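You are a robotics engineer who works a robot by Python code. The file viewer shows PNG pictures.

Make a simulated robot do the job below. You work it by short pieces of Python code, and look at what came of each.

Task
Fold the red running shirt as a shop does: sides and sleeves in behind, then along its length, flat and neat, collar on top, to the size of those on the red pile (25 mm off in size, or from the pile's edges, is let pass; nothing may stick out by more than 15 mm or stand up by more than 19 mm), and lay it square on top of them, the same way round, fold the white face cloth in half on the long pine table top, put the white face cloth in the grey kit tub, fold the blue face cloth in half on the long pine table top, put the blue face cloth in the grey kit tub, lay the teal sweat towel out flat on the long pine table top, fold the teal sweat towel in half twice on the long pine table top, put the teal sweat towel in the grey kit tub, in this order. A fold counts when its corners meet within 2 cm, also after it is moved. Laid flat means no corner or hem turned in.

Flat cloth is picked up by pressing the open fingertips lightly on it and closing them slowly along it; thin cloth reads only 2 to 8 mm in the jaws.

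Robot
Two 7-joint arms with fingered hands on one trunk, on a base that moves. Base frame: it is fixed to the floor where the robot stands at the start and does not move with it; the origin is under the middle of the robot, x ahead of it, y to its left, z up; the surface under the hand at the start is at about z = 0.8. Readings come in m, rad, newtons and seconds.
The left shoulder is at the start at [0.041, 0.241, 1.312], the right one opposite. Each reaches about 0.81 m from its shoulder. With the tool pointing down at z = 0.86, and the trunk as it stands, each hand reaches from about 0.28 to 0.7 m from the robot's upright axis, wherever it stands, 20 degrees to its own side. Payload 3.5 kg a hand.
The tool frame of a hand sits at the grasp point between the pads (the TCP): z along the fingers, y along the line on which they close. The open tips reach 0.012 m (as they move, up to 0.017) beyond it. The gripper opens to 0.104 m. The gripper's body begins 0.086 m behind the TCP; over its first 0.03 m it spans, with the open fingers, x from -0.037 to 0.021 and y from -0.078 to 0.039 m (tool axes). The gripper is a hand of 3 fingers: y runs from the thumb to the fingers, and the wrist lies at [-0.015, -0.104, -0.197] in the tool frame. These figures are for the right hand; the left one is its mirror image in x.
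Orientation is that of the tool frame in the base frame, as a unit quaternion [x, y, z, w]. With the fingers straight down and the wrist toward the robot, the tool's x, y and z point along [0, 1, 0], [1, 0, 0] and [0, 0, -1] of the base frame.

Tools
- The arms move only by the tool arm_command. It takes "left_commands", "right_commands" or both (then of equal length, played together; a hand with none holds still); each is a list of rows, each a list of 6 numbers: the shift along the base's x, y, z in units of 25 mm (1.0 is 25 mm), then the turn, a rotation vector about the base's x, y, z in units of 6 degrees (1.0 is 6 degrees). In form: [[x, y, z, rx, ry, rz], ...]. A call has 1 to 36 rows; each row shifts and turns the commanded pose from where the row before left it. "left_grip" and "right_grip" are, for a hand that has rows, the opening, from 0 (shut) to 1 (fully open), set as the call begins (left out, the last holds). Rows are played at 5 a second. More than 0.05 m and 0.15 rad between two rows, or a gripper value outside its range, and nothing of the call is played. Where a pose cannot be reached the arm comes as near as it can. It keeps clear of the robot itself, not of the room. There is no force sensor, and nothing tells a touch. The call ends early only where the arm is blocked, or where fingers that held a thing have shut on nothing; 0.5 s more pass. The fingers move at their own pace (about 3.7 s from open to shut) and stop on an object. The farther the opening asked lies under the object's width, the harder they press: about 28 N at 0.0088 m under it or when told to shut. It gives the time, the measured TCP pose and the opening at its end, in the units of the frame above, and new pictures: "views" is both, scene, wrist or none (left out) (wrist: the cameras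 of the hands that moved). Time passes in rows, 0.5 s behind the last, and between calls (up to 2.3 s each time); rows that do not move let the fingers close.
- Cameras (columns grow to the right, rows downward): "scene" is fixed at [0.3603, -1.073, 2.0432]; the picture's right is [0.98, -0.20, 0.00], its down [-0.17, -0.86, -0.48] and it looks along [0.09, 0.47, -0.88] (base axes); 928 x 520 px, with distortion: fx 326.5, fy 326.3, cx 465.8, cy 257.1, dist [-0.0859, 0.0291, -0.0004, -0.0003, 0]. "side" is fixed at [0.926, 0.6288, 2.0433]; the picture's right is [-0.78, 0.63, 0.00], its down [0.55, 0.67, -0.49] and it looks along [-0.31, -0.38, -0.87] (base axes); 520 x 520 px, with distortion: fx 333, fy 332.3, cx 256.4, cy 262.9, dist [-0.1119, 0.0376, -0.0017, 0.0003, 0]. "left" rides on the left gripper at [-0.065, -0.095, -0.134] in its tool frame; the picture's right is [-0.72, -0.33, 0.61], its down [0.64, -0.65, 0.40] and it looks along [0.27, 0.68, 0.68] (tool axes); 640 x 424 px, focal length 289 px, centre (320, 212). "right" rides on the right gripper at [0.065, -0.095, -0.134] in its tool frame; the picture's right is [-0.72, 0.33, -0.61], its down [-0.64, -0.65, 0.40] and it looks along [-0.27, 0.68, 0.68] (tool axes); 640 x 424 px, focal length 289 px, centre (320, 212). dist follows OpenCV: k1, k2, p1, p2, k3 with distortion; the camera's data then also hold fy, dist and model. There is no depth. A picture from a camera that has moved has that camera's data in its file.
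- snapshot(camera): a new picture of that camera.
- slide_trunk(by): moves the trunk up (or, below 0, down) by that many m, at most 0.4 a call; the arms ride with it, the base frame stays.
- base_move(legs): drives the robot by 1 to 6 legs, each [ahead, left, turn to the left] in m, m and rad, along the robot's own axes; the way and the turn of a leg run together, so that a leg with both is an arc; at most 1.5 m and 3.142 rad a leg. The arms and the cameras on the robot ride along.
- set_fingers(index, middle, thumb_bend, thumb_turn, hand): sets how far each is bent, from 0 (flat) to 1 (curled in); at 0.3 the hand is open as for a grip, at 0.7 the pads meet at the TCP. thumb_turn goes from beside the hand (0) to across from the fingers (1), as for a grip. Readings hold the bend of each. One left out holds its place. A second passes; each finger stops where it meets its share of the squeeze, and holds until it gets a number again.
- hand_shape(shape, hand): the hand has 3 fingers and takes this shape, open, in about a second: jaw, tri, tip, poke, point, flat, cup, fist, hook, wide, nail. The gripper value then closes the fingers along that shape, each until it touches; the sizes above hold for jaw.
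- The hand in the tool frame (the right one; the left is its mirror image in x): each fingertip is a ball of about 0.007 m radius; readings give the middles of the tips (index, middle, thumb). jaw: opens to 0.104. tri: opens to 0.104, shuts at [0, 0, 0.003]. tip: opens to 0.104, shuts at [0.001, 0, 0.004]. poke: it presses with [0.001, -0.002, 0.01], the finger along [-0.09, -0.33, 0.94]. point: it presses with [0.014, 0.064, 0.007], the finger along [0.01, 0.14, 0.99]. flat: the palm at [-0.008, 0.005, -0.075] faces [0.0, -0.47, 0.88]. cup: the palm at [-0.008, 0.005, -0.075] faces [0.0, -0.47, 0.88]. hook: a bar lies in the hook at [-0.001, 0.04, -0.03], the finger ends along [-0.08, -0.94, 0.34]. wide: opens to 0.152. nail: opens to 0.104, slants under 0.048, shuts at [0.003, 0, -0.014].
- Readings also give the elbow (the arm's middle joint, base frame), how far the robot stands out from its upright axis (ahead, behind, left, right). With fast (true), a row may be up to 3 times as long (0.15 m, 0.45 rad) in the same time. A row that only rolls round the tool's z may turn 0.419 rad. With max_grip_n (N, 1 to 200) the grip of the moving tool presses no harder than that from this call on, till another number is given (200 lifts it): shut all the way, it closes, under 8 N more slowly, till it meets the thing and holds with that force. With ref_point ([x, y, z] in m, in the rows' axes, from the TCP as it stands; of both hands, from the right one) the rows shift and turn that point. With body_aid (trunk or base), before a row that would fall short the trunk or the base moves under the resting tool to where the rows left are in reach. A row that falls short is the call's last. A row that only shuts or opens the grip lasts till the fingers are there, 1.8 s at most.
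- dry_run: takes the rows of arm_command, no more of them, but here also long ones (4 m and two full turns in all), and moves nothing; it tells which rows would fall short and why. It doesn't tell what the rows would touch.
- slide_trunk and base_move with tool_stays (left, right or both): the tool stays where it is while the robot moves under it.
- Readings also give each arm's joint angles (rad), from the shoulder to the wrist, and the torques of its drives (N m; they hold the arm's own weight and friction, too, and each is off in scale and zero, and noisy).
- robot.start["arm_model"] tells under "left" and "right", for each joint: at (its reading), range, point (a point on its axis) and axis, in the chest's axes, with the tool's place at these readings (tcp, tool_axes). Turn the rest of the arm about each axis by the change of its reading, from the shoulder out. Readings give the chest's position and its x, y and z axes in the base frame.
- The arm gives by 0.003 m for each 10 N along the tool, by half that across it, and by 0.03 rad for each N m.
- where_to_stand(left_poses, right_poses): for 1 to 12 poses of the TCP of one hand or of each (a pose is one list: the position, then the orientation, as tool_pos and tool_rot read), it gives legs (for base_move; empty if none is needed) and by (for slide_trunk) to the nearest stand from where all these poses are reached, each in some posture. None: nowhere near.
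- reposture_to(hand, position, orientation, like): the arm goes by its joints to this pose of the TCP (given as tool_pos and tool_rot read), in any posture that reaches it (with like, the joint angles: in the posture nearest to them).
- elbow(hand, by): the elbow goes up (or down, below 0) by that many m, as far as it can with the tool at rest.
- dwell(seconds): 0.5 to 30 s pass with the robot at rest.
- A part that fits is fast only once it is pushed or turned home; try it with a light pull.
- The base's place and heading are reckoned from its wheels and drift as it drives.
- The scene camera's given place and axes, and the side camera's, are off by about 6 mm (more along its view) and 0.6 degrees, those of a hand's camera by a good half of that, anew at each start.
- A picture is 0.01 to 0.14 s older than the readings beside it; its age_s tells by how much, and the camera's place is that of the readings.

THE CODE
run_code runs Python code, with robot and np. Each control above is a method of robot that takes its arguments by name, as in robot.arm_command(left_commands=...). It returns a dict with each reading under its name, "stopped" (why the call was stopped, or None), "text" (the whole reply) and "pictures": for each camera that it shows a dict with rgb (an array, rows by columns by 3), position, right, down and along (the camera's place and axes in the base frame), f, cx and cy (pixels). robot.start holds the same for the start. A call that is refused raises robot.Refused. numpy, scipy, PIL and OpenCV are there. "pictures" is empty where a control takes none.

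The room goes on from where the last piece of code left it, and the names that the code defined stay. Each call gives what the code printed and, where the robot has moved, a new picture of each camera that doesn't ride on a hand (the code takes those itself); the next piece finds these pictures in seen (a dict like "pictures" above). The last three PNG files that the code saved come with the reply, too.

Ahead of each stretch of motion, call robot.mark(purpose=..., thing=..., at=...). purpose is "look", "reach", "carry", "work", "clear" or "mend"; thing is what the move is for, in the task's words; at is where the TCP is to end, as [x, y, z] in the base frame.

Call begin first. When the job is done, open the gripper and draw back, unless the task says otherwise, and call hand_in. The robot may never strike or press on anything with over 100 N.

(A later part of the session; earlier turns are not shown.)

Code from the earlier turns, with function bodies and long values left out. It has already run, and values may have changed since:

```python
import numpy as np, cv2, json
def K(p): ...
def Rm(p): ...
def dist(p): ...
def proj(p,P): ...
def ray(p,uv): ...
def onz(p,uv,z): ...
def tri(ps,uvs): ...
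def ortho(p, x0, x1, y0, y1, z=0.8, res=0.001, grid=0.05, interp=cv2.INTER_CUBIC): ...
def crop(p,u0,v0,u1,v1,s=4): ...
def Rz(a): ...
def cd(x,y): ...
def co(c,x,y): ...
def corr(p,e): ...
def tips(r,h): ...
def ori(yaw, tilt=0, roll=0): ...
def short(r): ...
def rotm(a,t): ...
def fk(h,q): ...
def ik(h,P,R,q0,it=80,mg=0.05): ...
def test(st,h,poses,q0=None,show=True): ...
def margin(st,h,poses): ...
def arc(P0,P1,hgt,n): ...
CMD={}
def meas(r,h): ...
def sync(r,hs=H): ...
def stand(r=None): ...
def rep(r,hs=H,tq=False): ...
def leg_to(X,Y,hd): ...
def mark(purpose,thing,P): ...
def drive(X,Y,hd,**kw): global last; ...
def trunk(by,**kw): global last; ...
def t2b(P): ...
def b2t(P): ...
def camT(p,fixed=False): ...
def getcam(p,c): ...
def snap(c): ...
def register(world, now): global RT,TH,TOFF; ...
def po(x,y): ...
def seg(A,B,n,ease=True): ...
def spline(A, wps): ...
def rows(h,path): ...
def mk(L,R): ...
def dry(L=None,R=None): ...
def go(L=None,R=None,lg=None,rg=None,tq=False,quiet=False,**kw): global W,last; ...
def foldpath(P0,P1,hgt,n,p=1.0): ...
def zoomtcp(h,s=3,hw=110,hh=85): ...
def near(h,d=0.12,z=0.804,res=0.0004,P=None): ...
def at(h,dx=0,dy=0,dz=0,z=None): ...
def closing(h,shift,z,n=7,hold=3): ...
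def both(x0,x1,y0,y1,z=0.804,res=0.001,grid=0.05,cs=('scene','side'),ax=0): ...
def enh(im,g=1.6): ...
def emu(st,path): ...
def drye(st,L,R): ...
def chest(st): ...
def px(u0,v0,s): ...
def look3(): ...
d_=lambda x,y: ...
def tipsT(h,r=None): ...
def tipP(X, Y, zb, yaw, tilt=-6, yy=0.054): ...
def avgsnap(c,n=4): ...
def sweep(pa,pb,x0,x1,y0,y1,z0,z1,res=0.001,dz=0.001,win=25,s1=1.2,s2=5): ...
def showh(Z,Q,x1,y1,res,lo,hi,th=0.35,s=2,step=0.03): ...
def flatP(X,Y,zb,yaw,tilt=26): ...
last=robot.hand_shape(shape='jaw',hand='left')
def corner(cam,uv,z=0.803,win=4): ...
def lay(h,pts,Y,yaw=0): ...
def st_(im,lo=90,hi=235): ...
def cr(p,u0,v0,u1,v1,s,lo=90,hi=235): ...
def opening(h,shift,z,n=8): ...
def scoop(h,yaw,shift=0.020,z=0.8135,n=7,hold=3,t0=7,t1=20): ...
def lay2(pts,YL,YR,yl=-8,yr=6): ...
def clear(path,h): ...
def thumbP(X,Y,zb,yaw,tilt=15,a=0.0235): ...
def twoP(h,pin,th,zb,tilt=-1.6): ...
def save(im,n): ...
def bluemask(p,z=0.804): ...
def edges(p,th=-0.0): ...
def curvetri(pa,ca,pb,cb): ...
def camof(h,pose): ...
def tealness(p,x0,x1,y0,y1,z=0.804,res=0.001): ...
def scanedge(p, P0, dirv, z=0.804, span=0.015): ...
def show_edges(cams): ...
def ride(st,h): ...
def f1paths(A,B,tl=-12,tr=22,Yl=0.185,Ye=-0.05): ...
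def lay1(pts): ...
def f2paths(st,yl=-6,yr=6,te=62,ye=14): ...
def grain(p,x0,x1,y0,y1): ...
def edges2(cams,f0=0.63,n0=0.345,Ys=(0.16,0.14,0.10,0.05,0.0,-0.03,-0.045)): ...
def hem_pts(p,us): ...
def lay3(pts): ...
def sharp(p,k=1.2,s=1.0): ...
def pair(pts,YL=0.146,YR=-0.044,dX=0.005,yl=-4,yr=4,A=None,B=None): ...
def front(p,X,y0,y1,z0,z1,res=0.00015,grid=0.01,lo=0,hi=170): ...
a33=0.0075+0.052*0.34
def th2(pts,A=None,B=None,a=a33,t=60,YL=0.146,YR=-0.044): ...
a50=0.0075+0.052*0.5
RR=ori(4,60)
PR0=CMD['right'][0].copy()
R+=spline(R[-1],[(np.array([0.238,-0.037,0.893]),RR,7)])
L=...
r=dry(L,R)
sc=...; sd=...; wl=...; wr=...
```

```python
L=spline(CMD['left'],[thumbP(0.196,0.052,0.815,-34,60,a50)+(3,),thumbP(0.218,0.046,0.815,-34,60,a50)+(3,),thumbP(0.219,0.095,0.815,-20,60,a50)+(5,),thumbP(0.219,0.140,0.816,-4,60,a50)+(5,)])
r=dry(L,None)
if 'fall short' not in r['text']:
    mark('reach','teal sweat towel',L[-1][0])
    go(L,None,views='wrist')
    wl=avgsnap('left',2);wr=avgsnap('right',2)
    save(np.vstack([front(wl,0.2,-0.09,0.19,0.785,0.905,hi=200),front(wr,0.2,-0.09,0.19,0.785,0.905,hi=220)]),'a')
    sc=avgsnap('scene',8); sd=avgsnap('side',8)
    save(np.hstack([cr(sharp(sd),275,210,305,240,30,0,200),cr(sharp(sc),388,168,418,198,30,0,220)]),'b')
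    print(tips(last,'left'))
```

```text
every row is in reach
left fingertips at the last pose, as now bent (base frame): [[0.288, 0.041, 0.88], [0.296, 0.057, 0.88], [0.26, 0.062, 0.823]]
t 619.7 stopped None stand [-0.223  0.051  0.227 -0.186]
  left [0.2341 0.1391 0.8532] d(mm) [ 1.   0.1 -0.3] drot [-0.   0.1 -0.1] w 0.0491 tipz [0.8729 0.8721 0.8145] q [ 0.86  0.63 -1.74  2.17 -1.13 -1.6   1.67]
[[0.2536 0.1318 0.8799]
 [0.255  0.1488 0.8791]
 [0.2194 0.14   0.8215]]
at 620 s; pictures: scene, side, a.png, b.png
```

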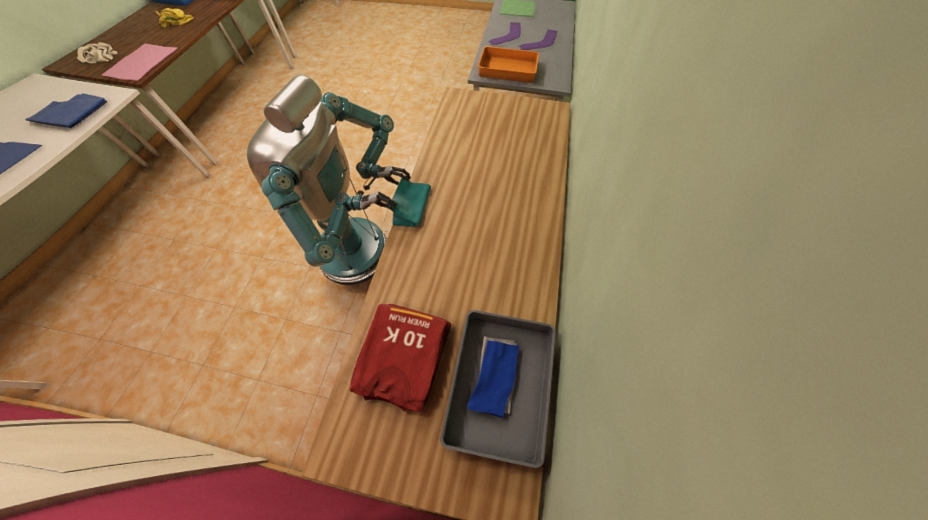

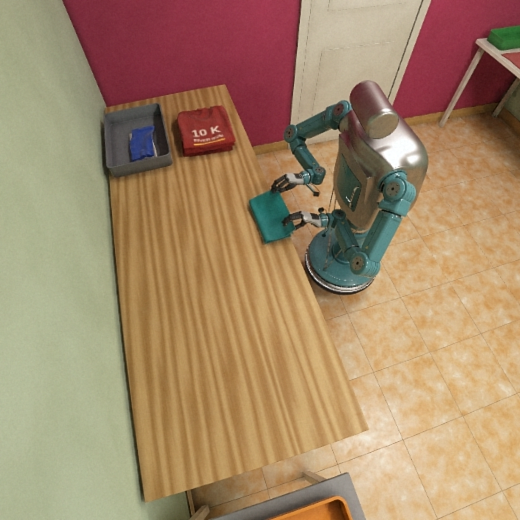

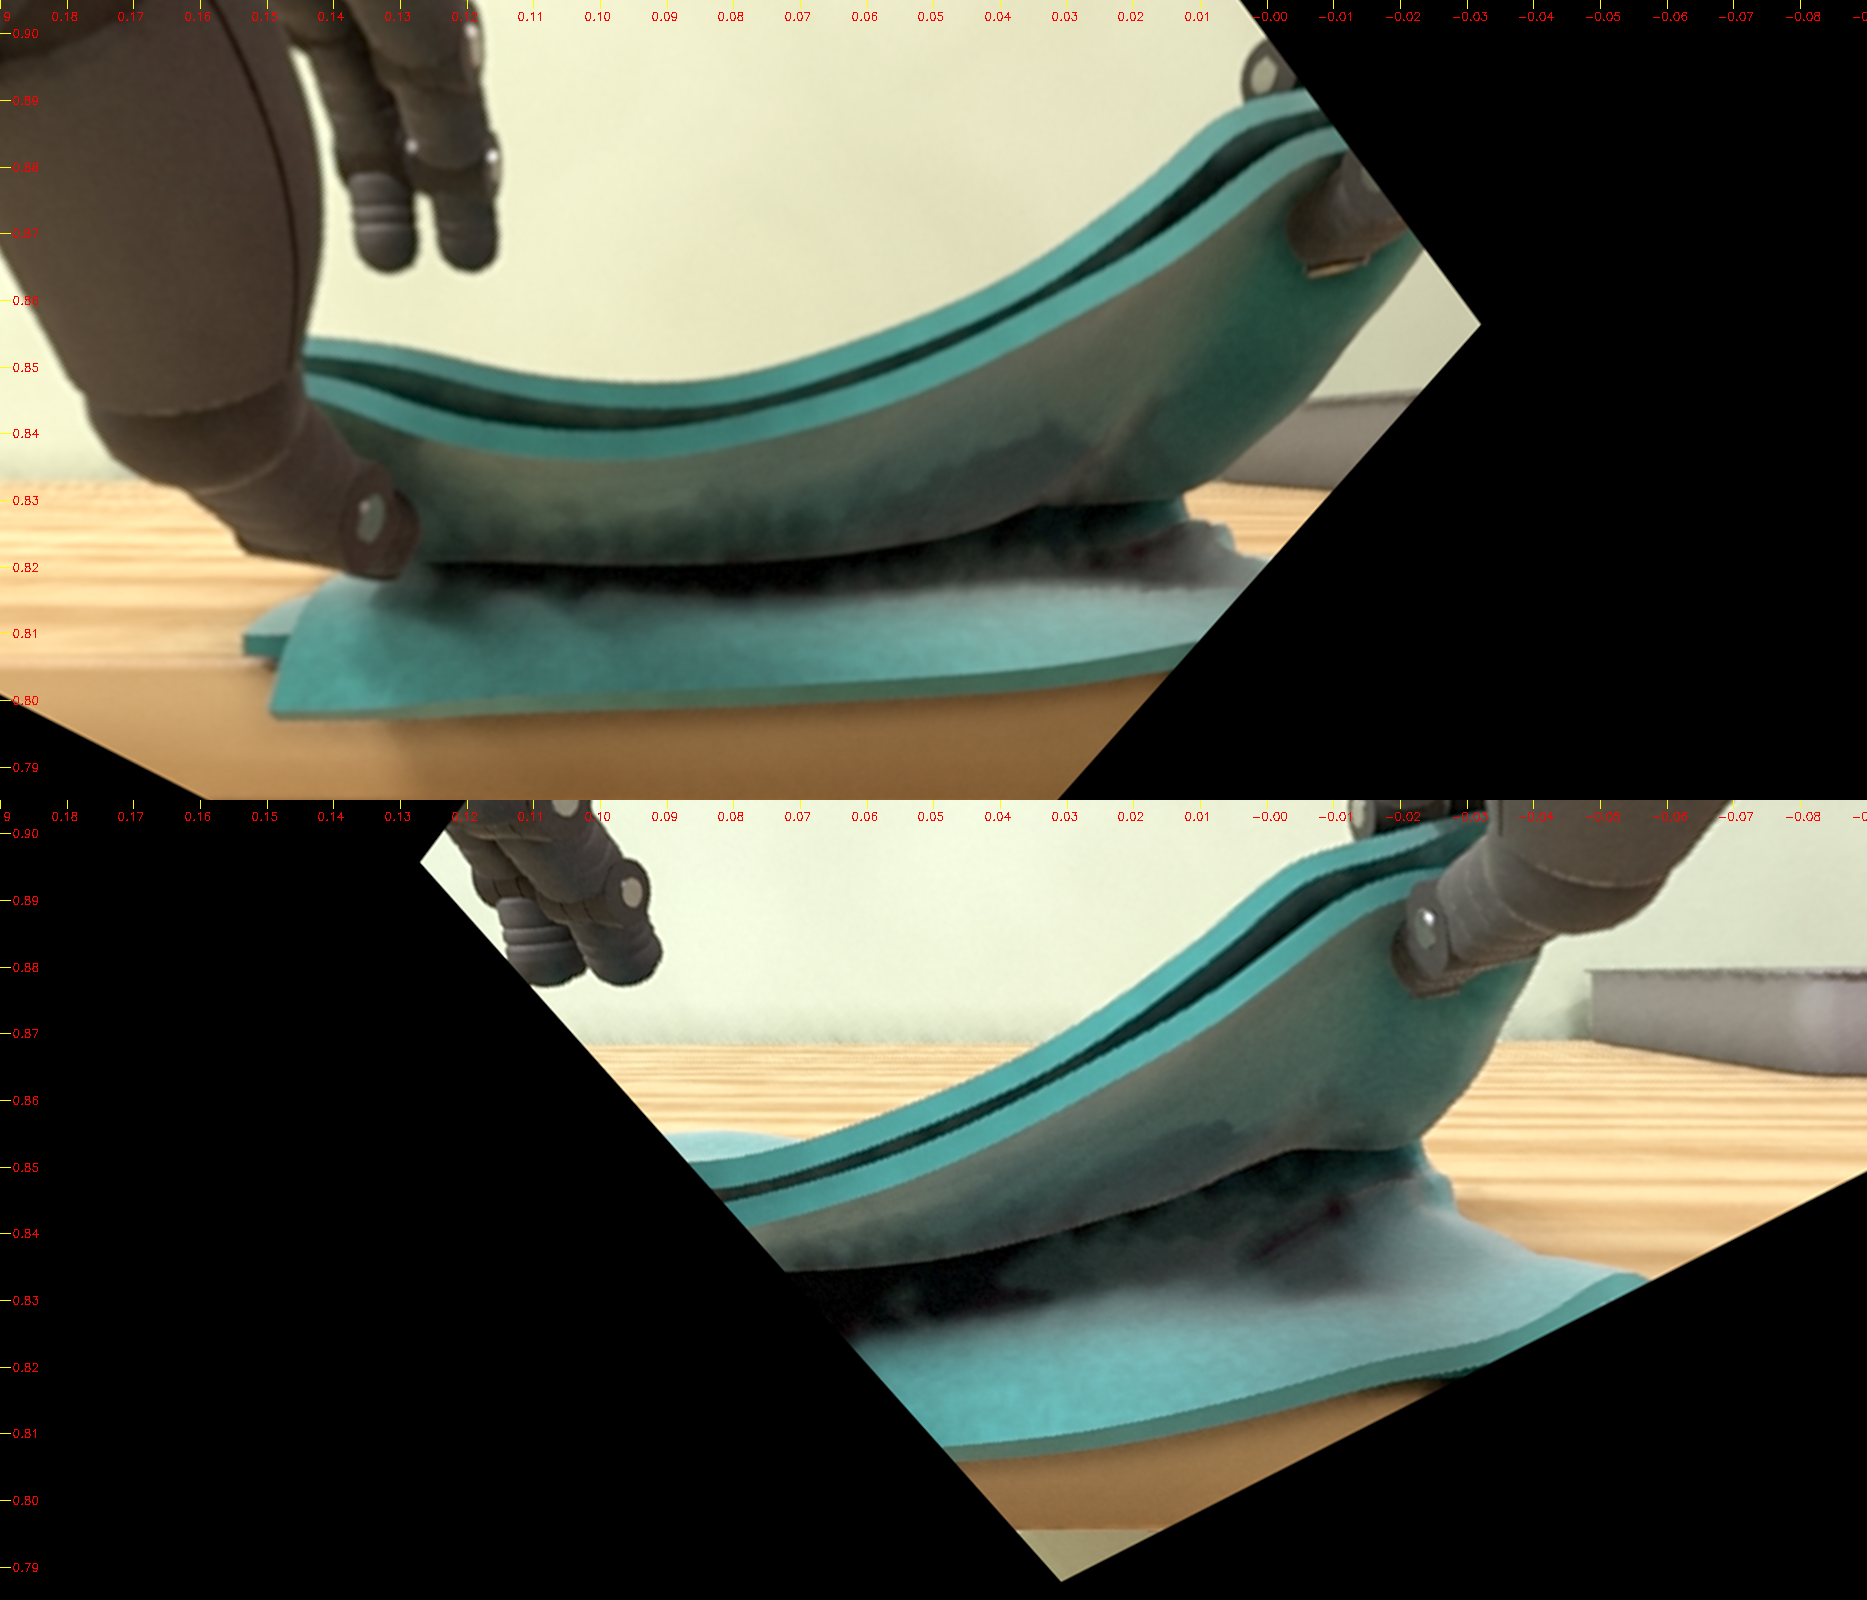

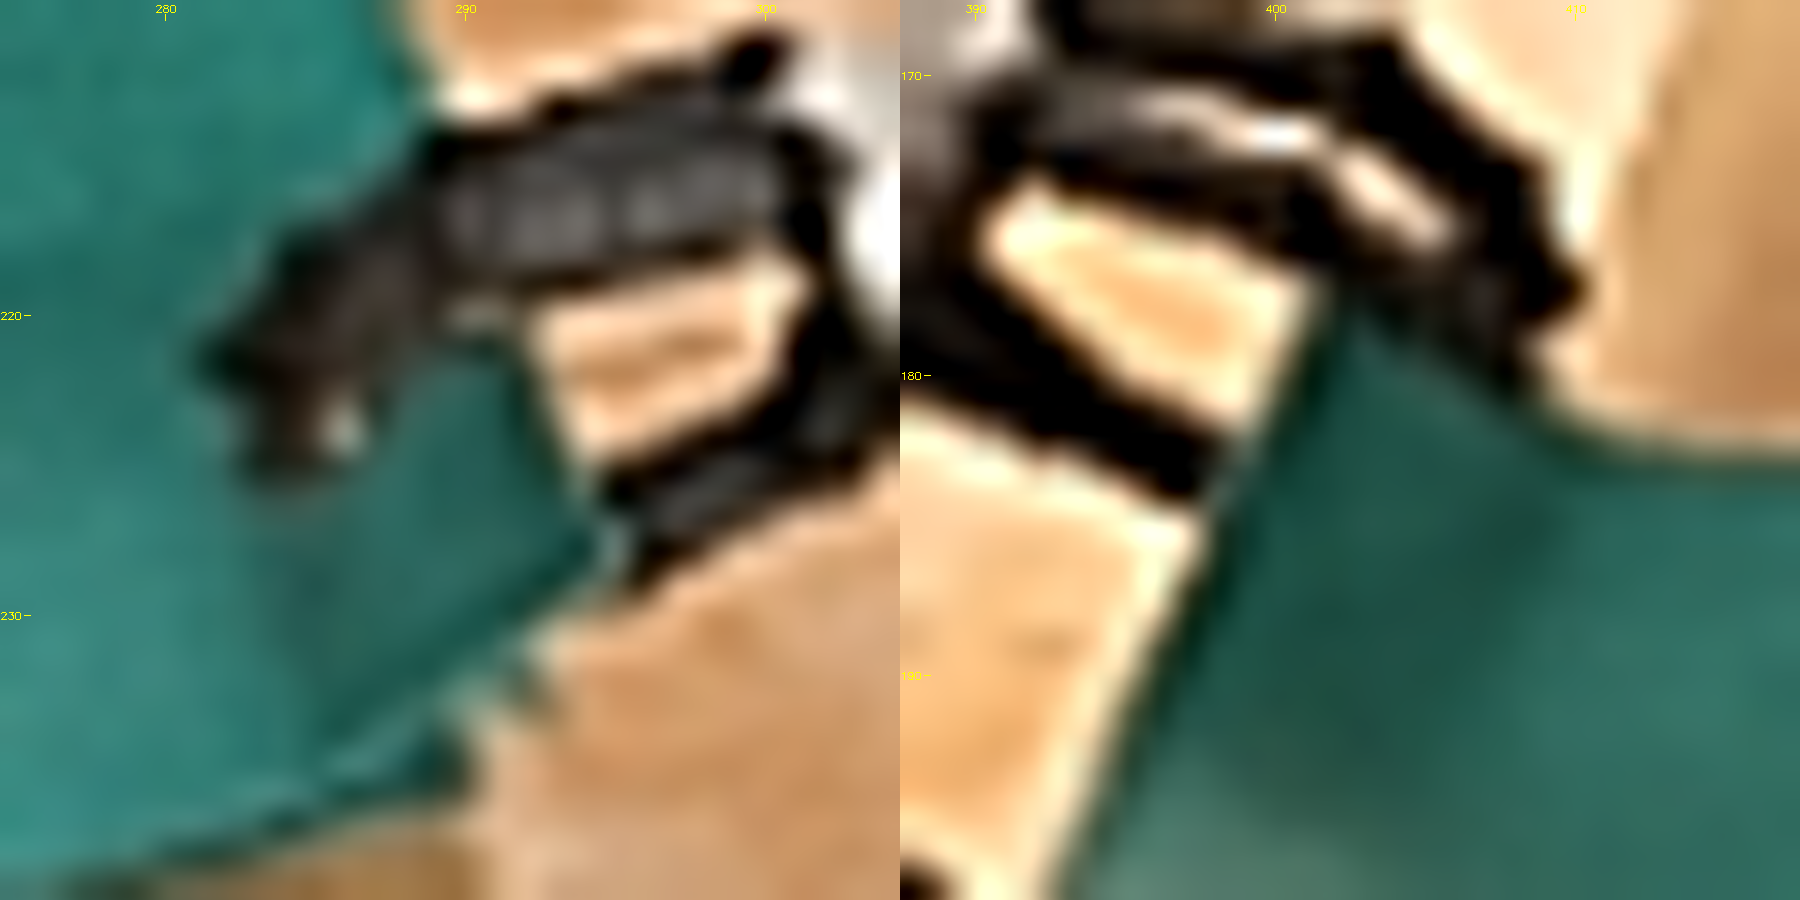

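```python
L=spline(CMD['left'],[(np.array([0.232,0.146,0.853]),ori(-4,60),6)]);L+=[L[-1]]*6
R=spline(CMD['right'],[(np.array([0.228,-0.046,0.853]),ori(4,60),5)])
mark('reach','teal sweat towel',L[-1][0])
go(L,R,0,0,views='wrist')
wl=avgsnap('left',2);wr=avgsnap('right',2)
save(np.vstack([front(wl,0.21,-0.09,0.19,0.785,0.885,hi=200),front(wr,0.21,-0.09,0.19,0.785,0.885,hi=220)]),'a')
sc=avgsnap('scene',8); sd=avgsnap('side',8)
save(np.hstack([cr(sharp(sd),275,210,305,240,30,0,200),cr(sharp(sc),388,168,418,198,30,0,220)]),'b')
print(tips(last,'left'),last['left_fingertips'])
```

```text
t 622.5 stopped None stand [-0.223  0.051  0.227 -0.186]
  left [0.2331 0.1459 0.8529] d(mm) [ 1.1 -0.1 -0.1] drot [-0.   0.1 -0.1] w 0.0 tipz [0.8479 0.8421 0.84  ] q [ 0.86  0.66 -1.74  2.19 -1.14 -1.6   1.68]
  right [ 0.2291 -0.0454  0.8534] d(mm) [1.1 0.6 0.4] drot [0.2 0.1 0.1] w 0.0 tipz [0.849  0.8478 0.8339] q [ 0.82  0.65 -1.72  2.19 -1.16 -1.6   1.66]
[[0.2394 0.1391 0.8549]
 [0.2336 0.1543 0.8491]
 [0.2322 0.1462 0.847 ]] [[-0.0064, 0.0051, 0.0049], [0.0084, -0.0034, 0.0018], [0.0002, -0.0056, 0.0021]]
at 622 s; pictures: scene, side, a.png, b.png
```

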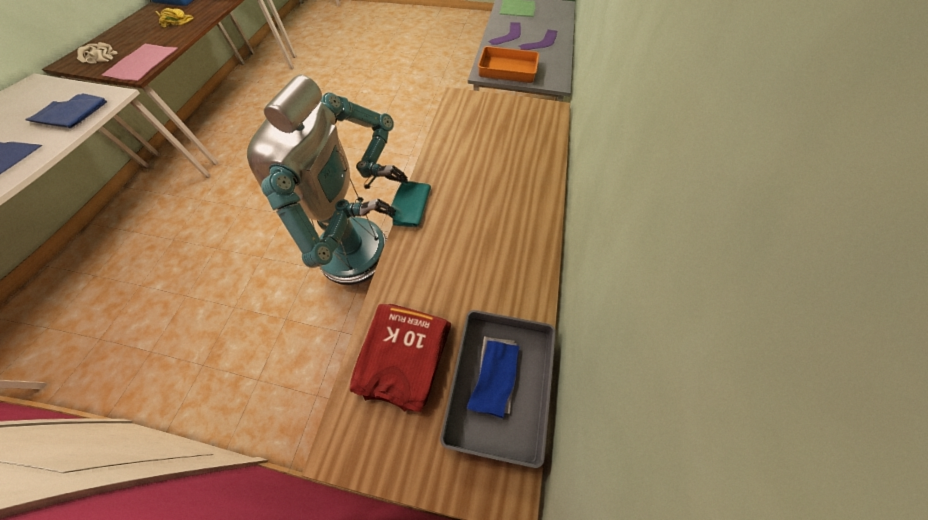

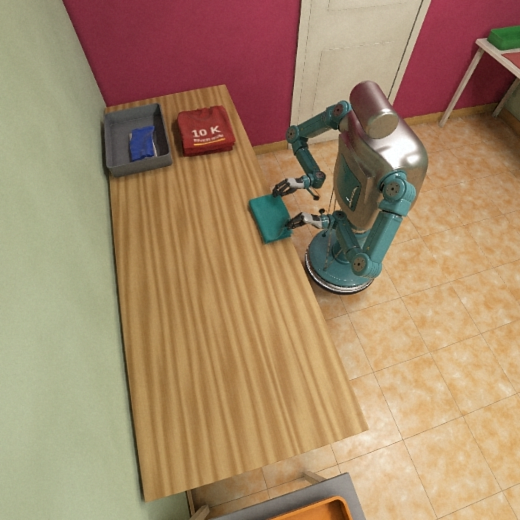

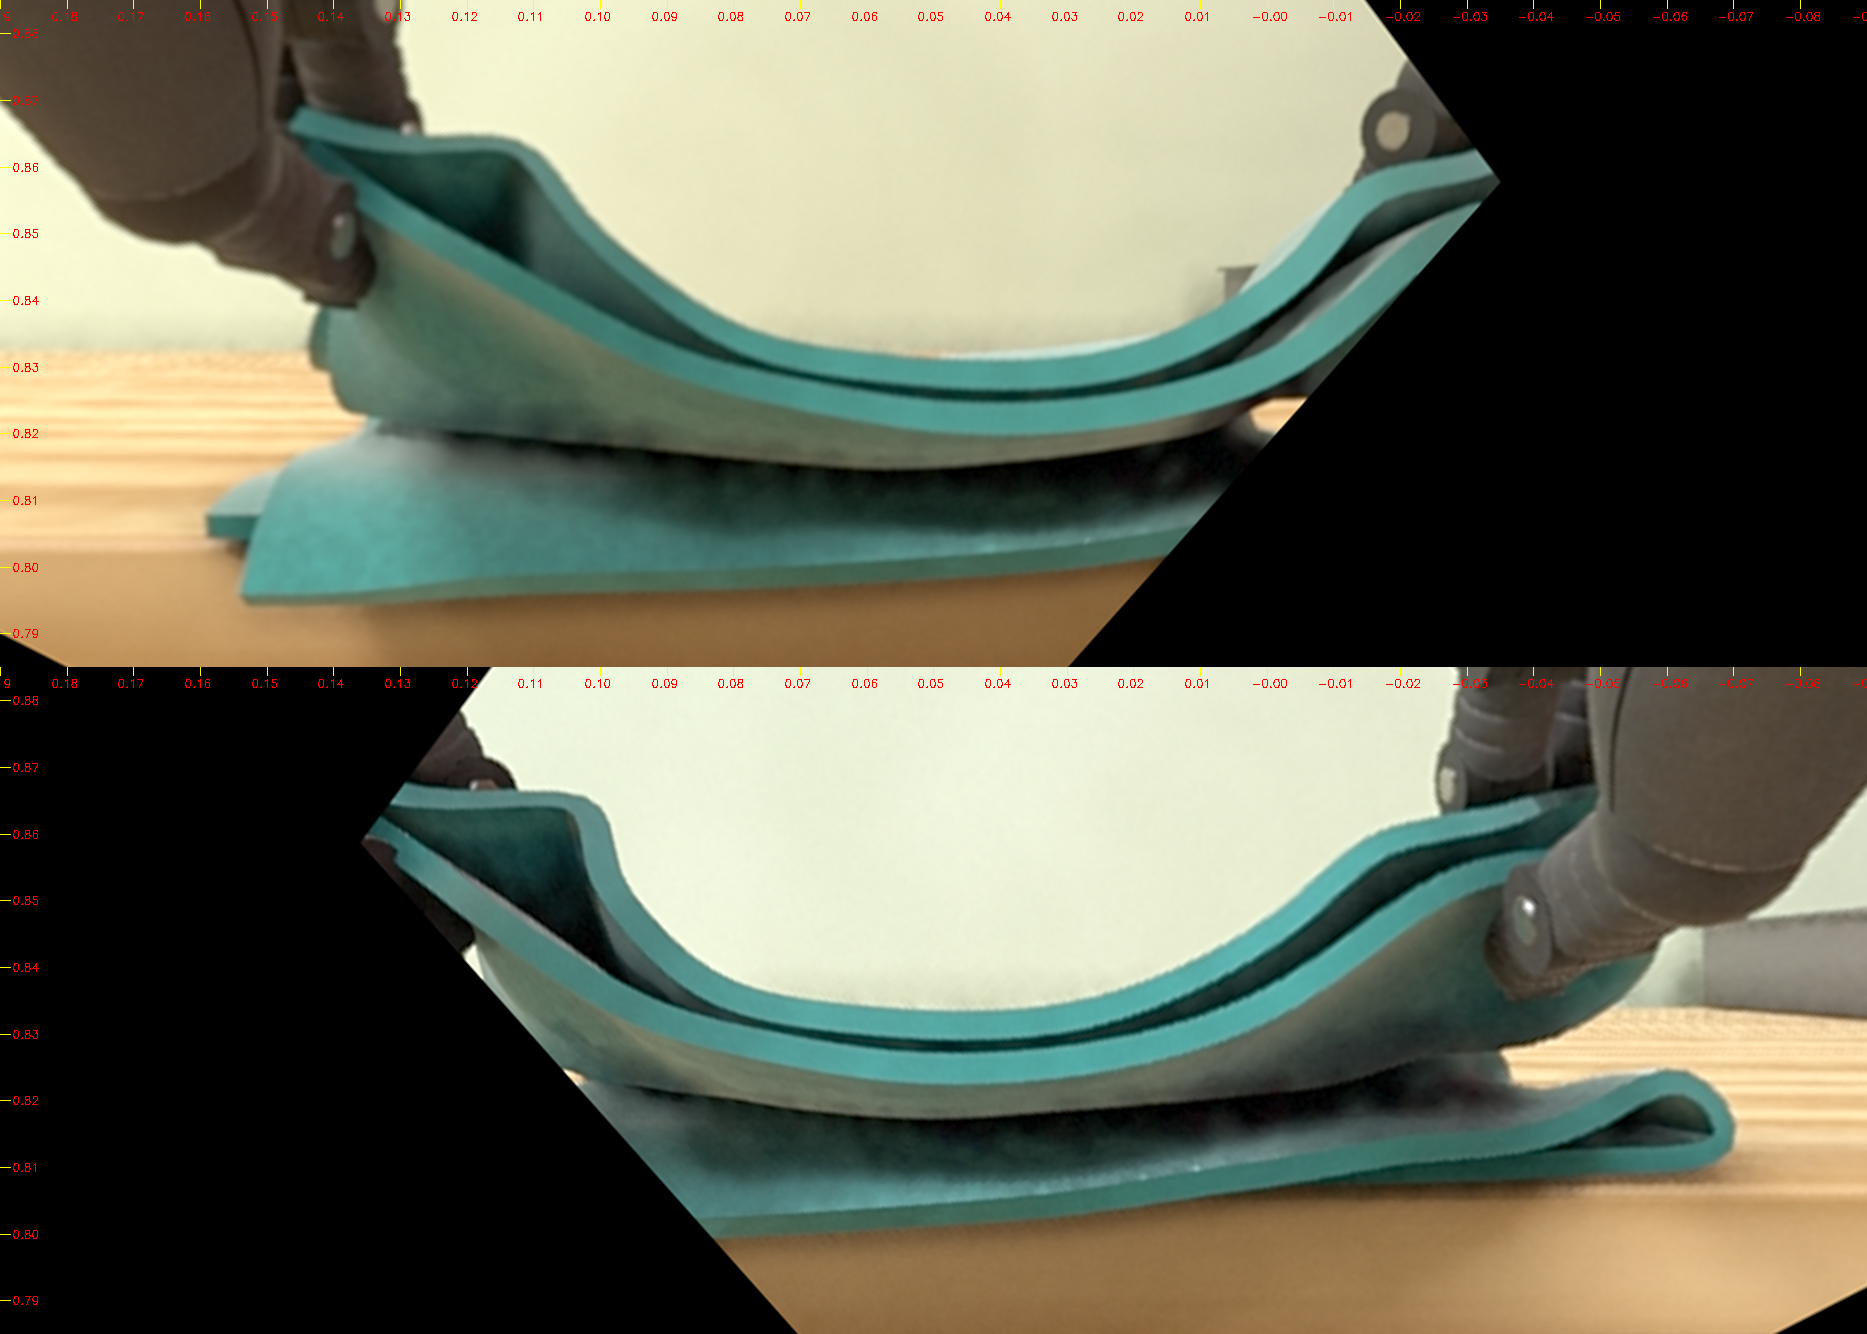

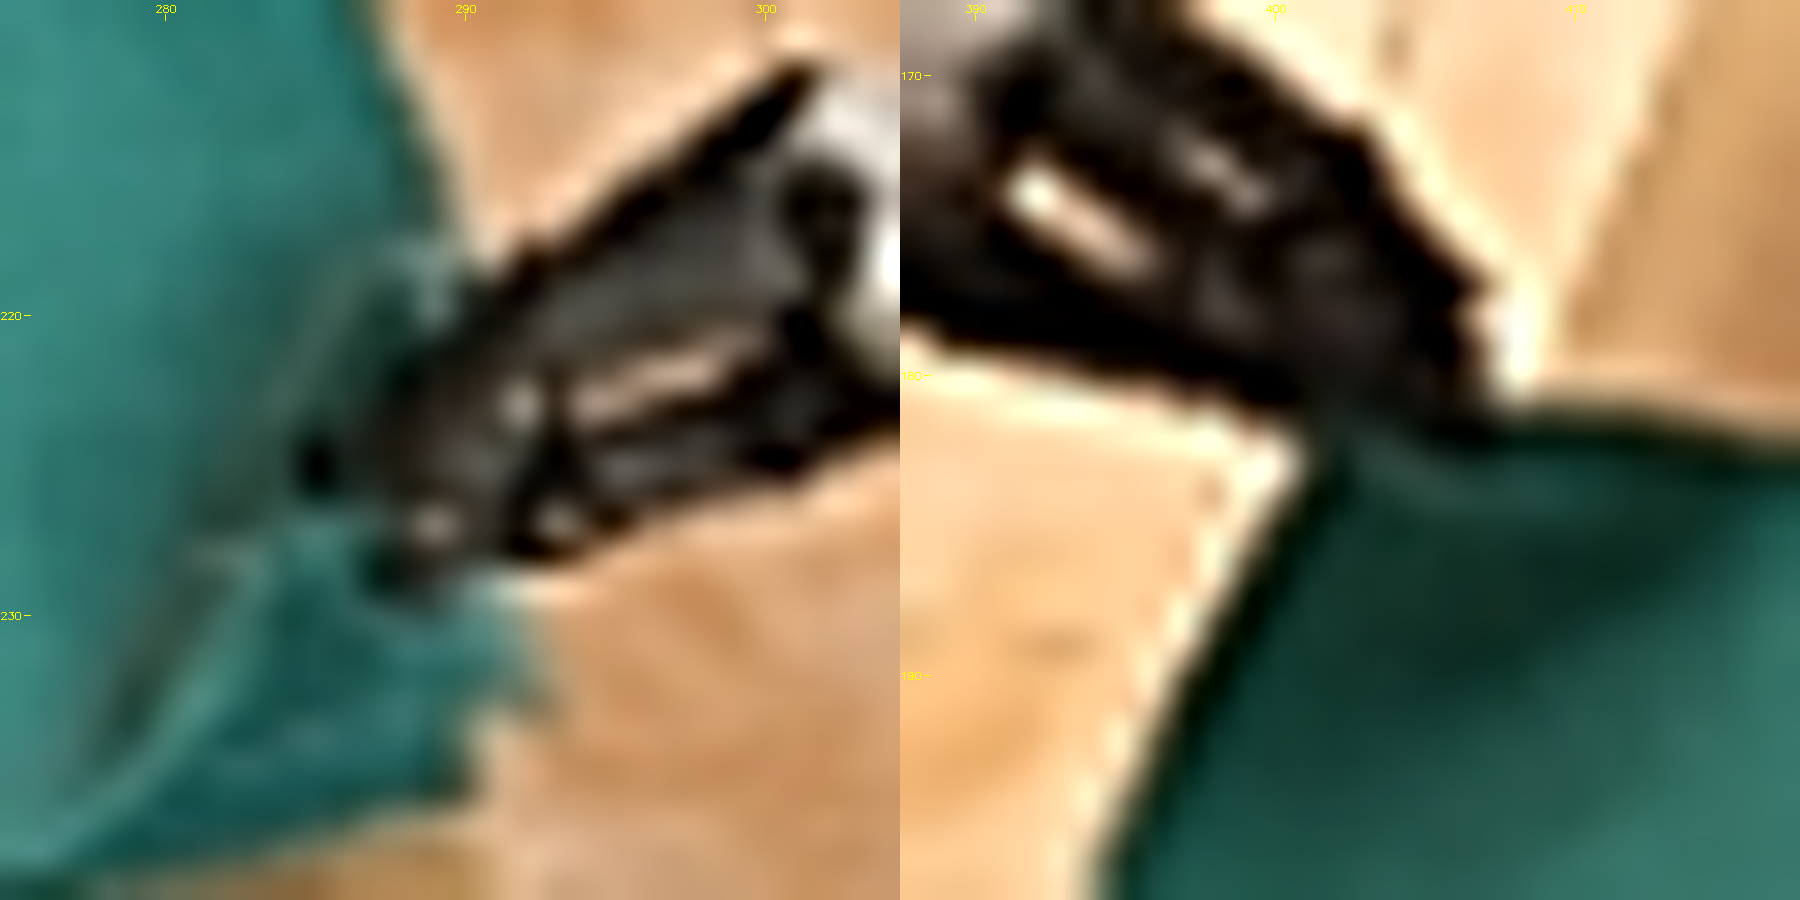

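```python
wl=avgsnap('left',5);wr=avgsnap('right',5);sc=avgsnap('scene',12); sd=avgsnap('side',12)
save(np.hstack([cr(wl,285,215,385,315,9,0,130),cr(wr,0,0,100,100,9,0,170)]),'a')
save(np.hstack([cr(sharp(sd),262,205,302,245,22,0,170),cr(sharp(sc),392,168,432,208,22,0,170)]),'b')
print(proj(sd,tips(last,'left')),proj(wl,tips(last,'left')))
```

```text
[[286.8194 225.8968]
 [289.1174 229.0658]
 [288.7774 227.8279]] [[339.7955 256.0971]
 [324.2426 279.5233]
 [335.6487 274.7758]]
at 622 s; pictures: a.png, b.png
```

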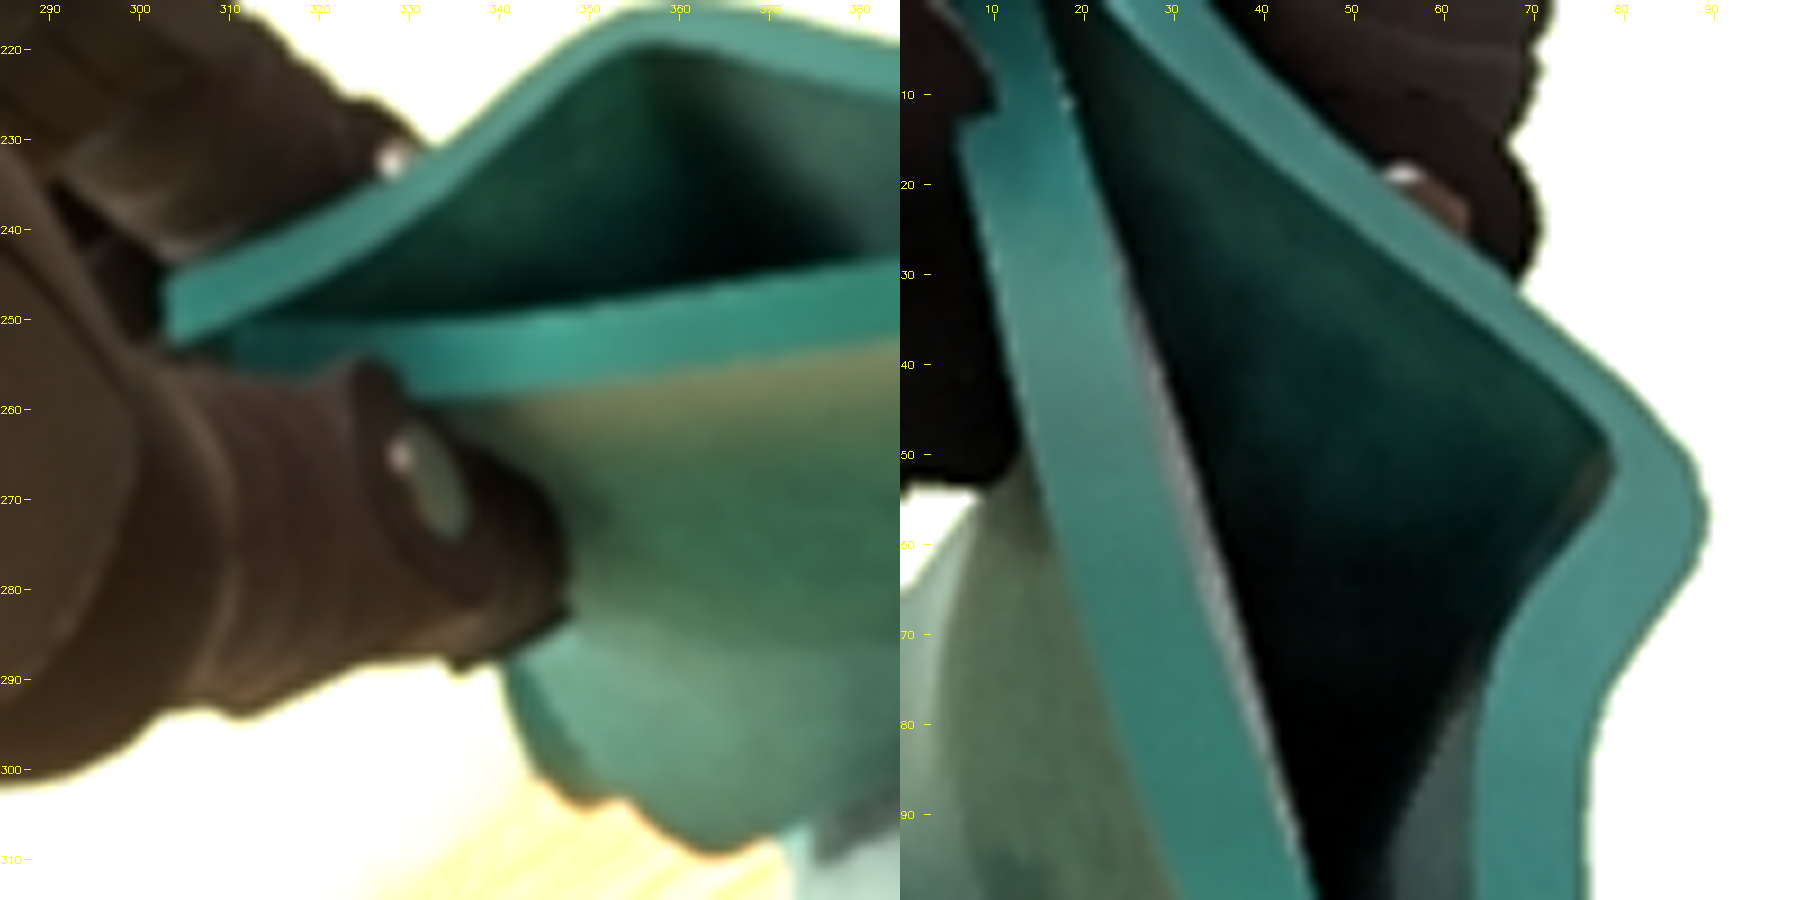

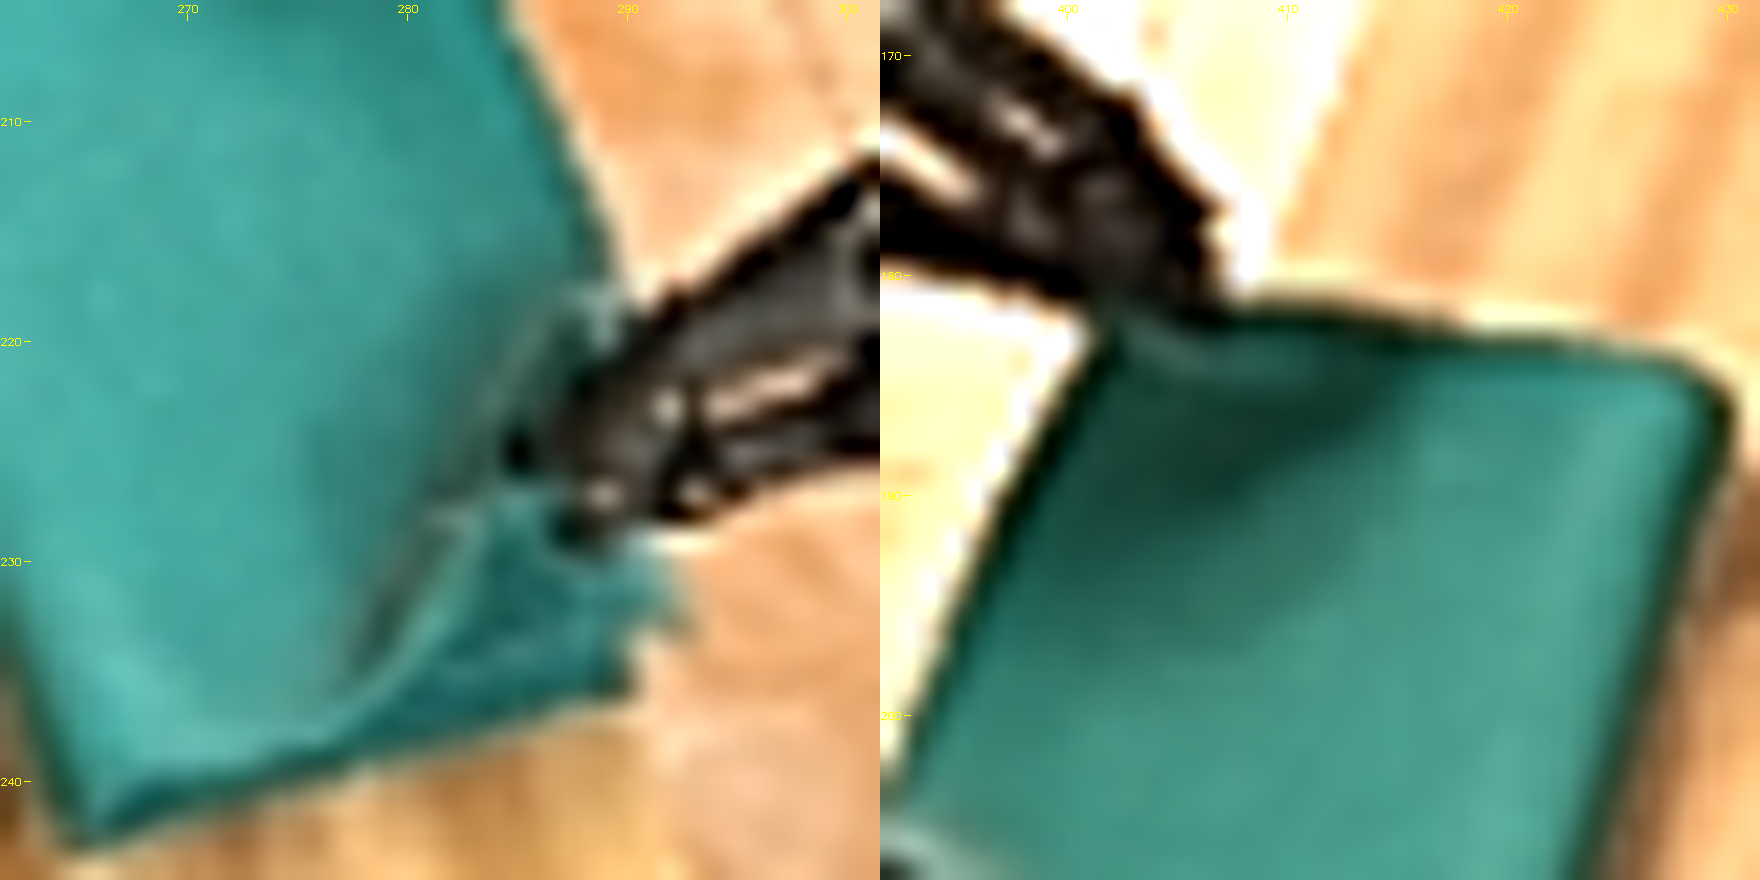

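```python
L=spline(CMD['left'],[(np.array([0.226,0.148,0.845]),ori(-4,60),3),(np.array([0.205,0.152,0.846]),ori(-4,60),3),thumbP(0.166,0.125,0.813,-18,60,a50)+(4,),thumbP(0.170,0.075,0.815,-34,60,a50)+(4,)])
R=[CMD['right']]*6+spline(CMD['right'],[(np.array([0.238,-0.037,0.893]),ori(4,60),6)])
r=dry(L,R)
if 'fall short' not in r['text']:
    mark('mend','teal sweat towel',L[-1][0])
    try: go(L,R,0.5,0,views='wrist')
    except RuntimeError as e: print(e)
    wl=avgsnap('left',2);wr=avgsnap('right',2)
    save(np.vstack([front(wl,0.2,-0.09,0.19,0.785,0.905,hi=200),front(wr,0.2,-0.09,0.19,0.785,0.905,hi=220)]),'a')
    sc=avgsnap('scene',8); sd=avgsnap('side',8)
    save(np.hstack([cr(sharp(sd),262,205,302,245,22,0,200),cr(sharp(sc),392,168,432,208,22,0,200)]),'b')
```

```text
every row is in reach
left fingertips at the last pose, as now bent (base frame): [[0.197, -0.002, 0.855], [0.205, 0.013, 0.85], [0.198, 0.008, 0.846]]
right fingertips at the last pose, as now bent (base frame): [[0.221, -0.106, 0.896], [0.216, -0.123, 0.894], [0.21, -0.109, 0.881]]
t 625.7 stopped None stand [-0.223  0.051  0.227 -0.186]
  left [0.1834 0.0667 0.8523] d(mm) [ 1.7 -0.4 -0.2] drot [-0.1 -0.   0.2] w 0.0528 tipz [0.872  0.8737 0.814 ] q [ 1.    0.72 -1.92  2.22 -1.24 -1.19  1.87]
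  right [ 0.2394 -0.037   0.8933] d(mm) [ 1.4 -0.   0.3] drot [0.2 0.1 0.1] w 0.0 tipz [0.8889 0.8877 0.8738] q [ 0.87  0.64 -1.65  2.28 -1.07 -1.6   1.54]
at 626 s; pictures: scene, side, a.png, b.png
```

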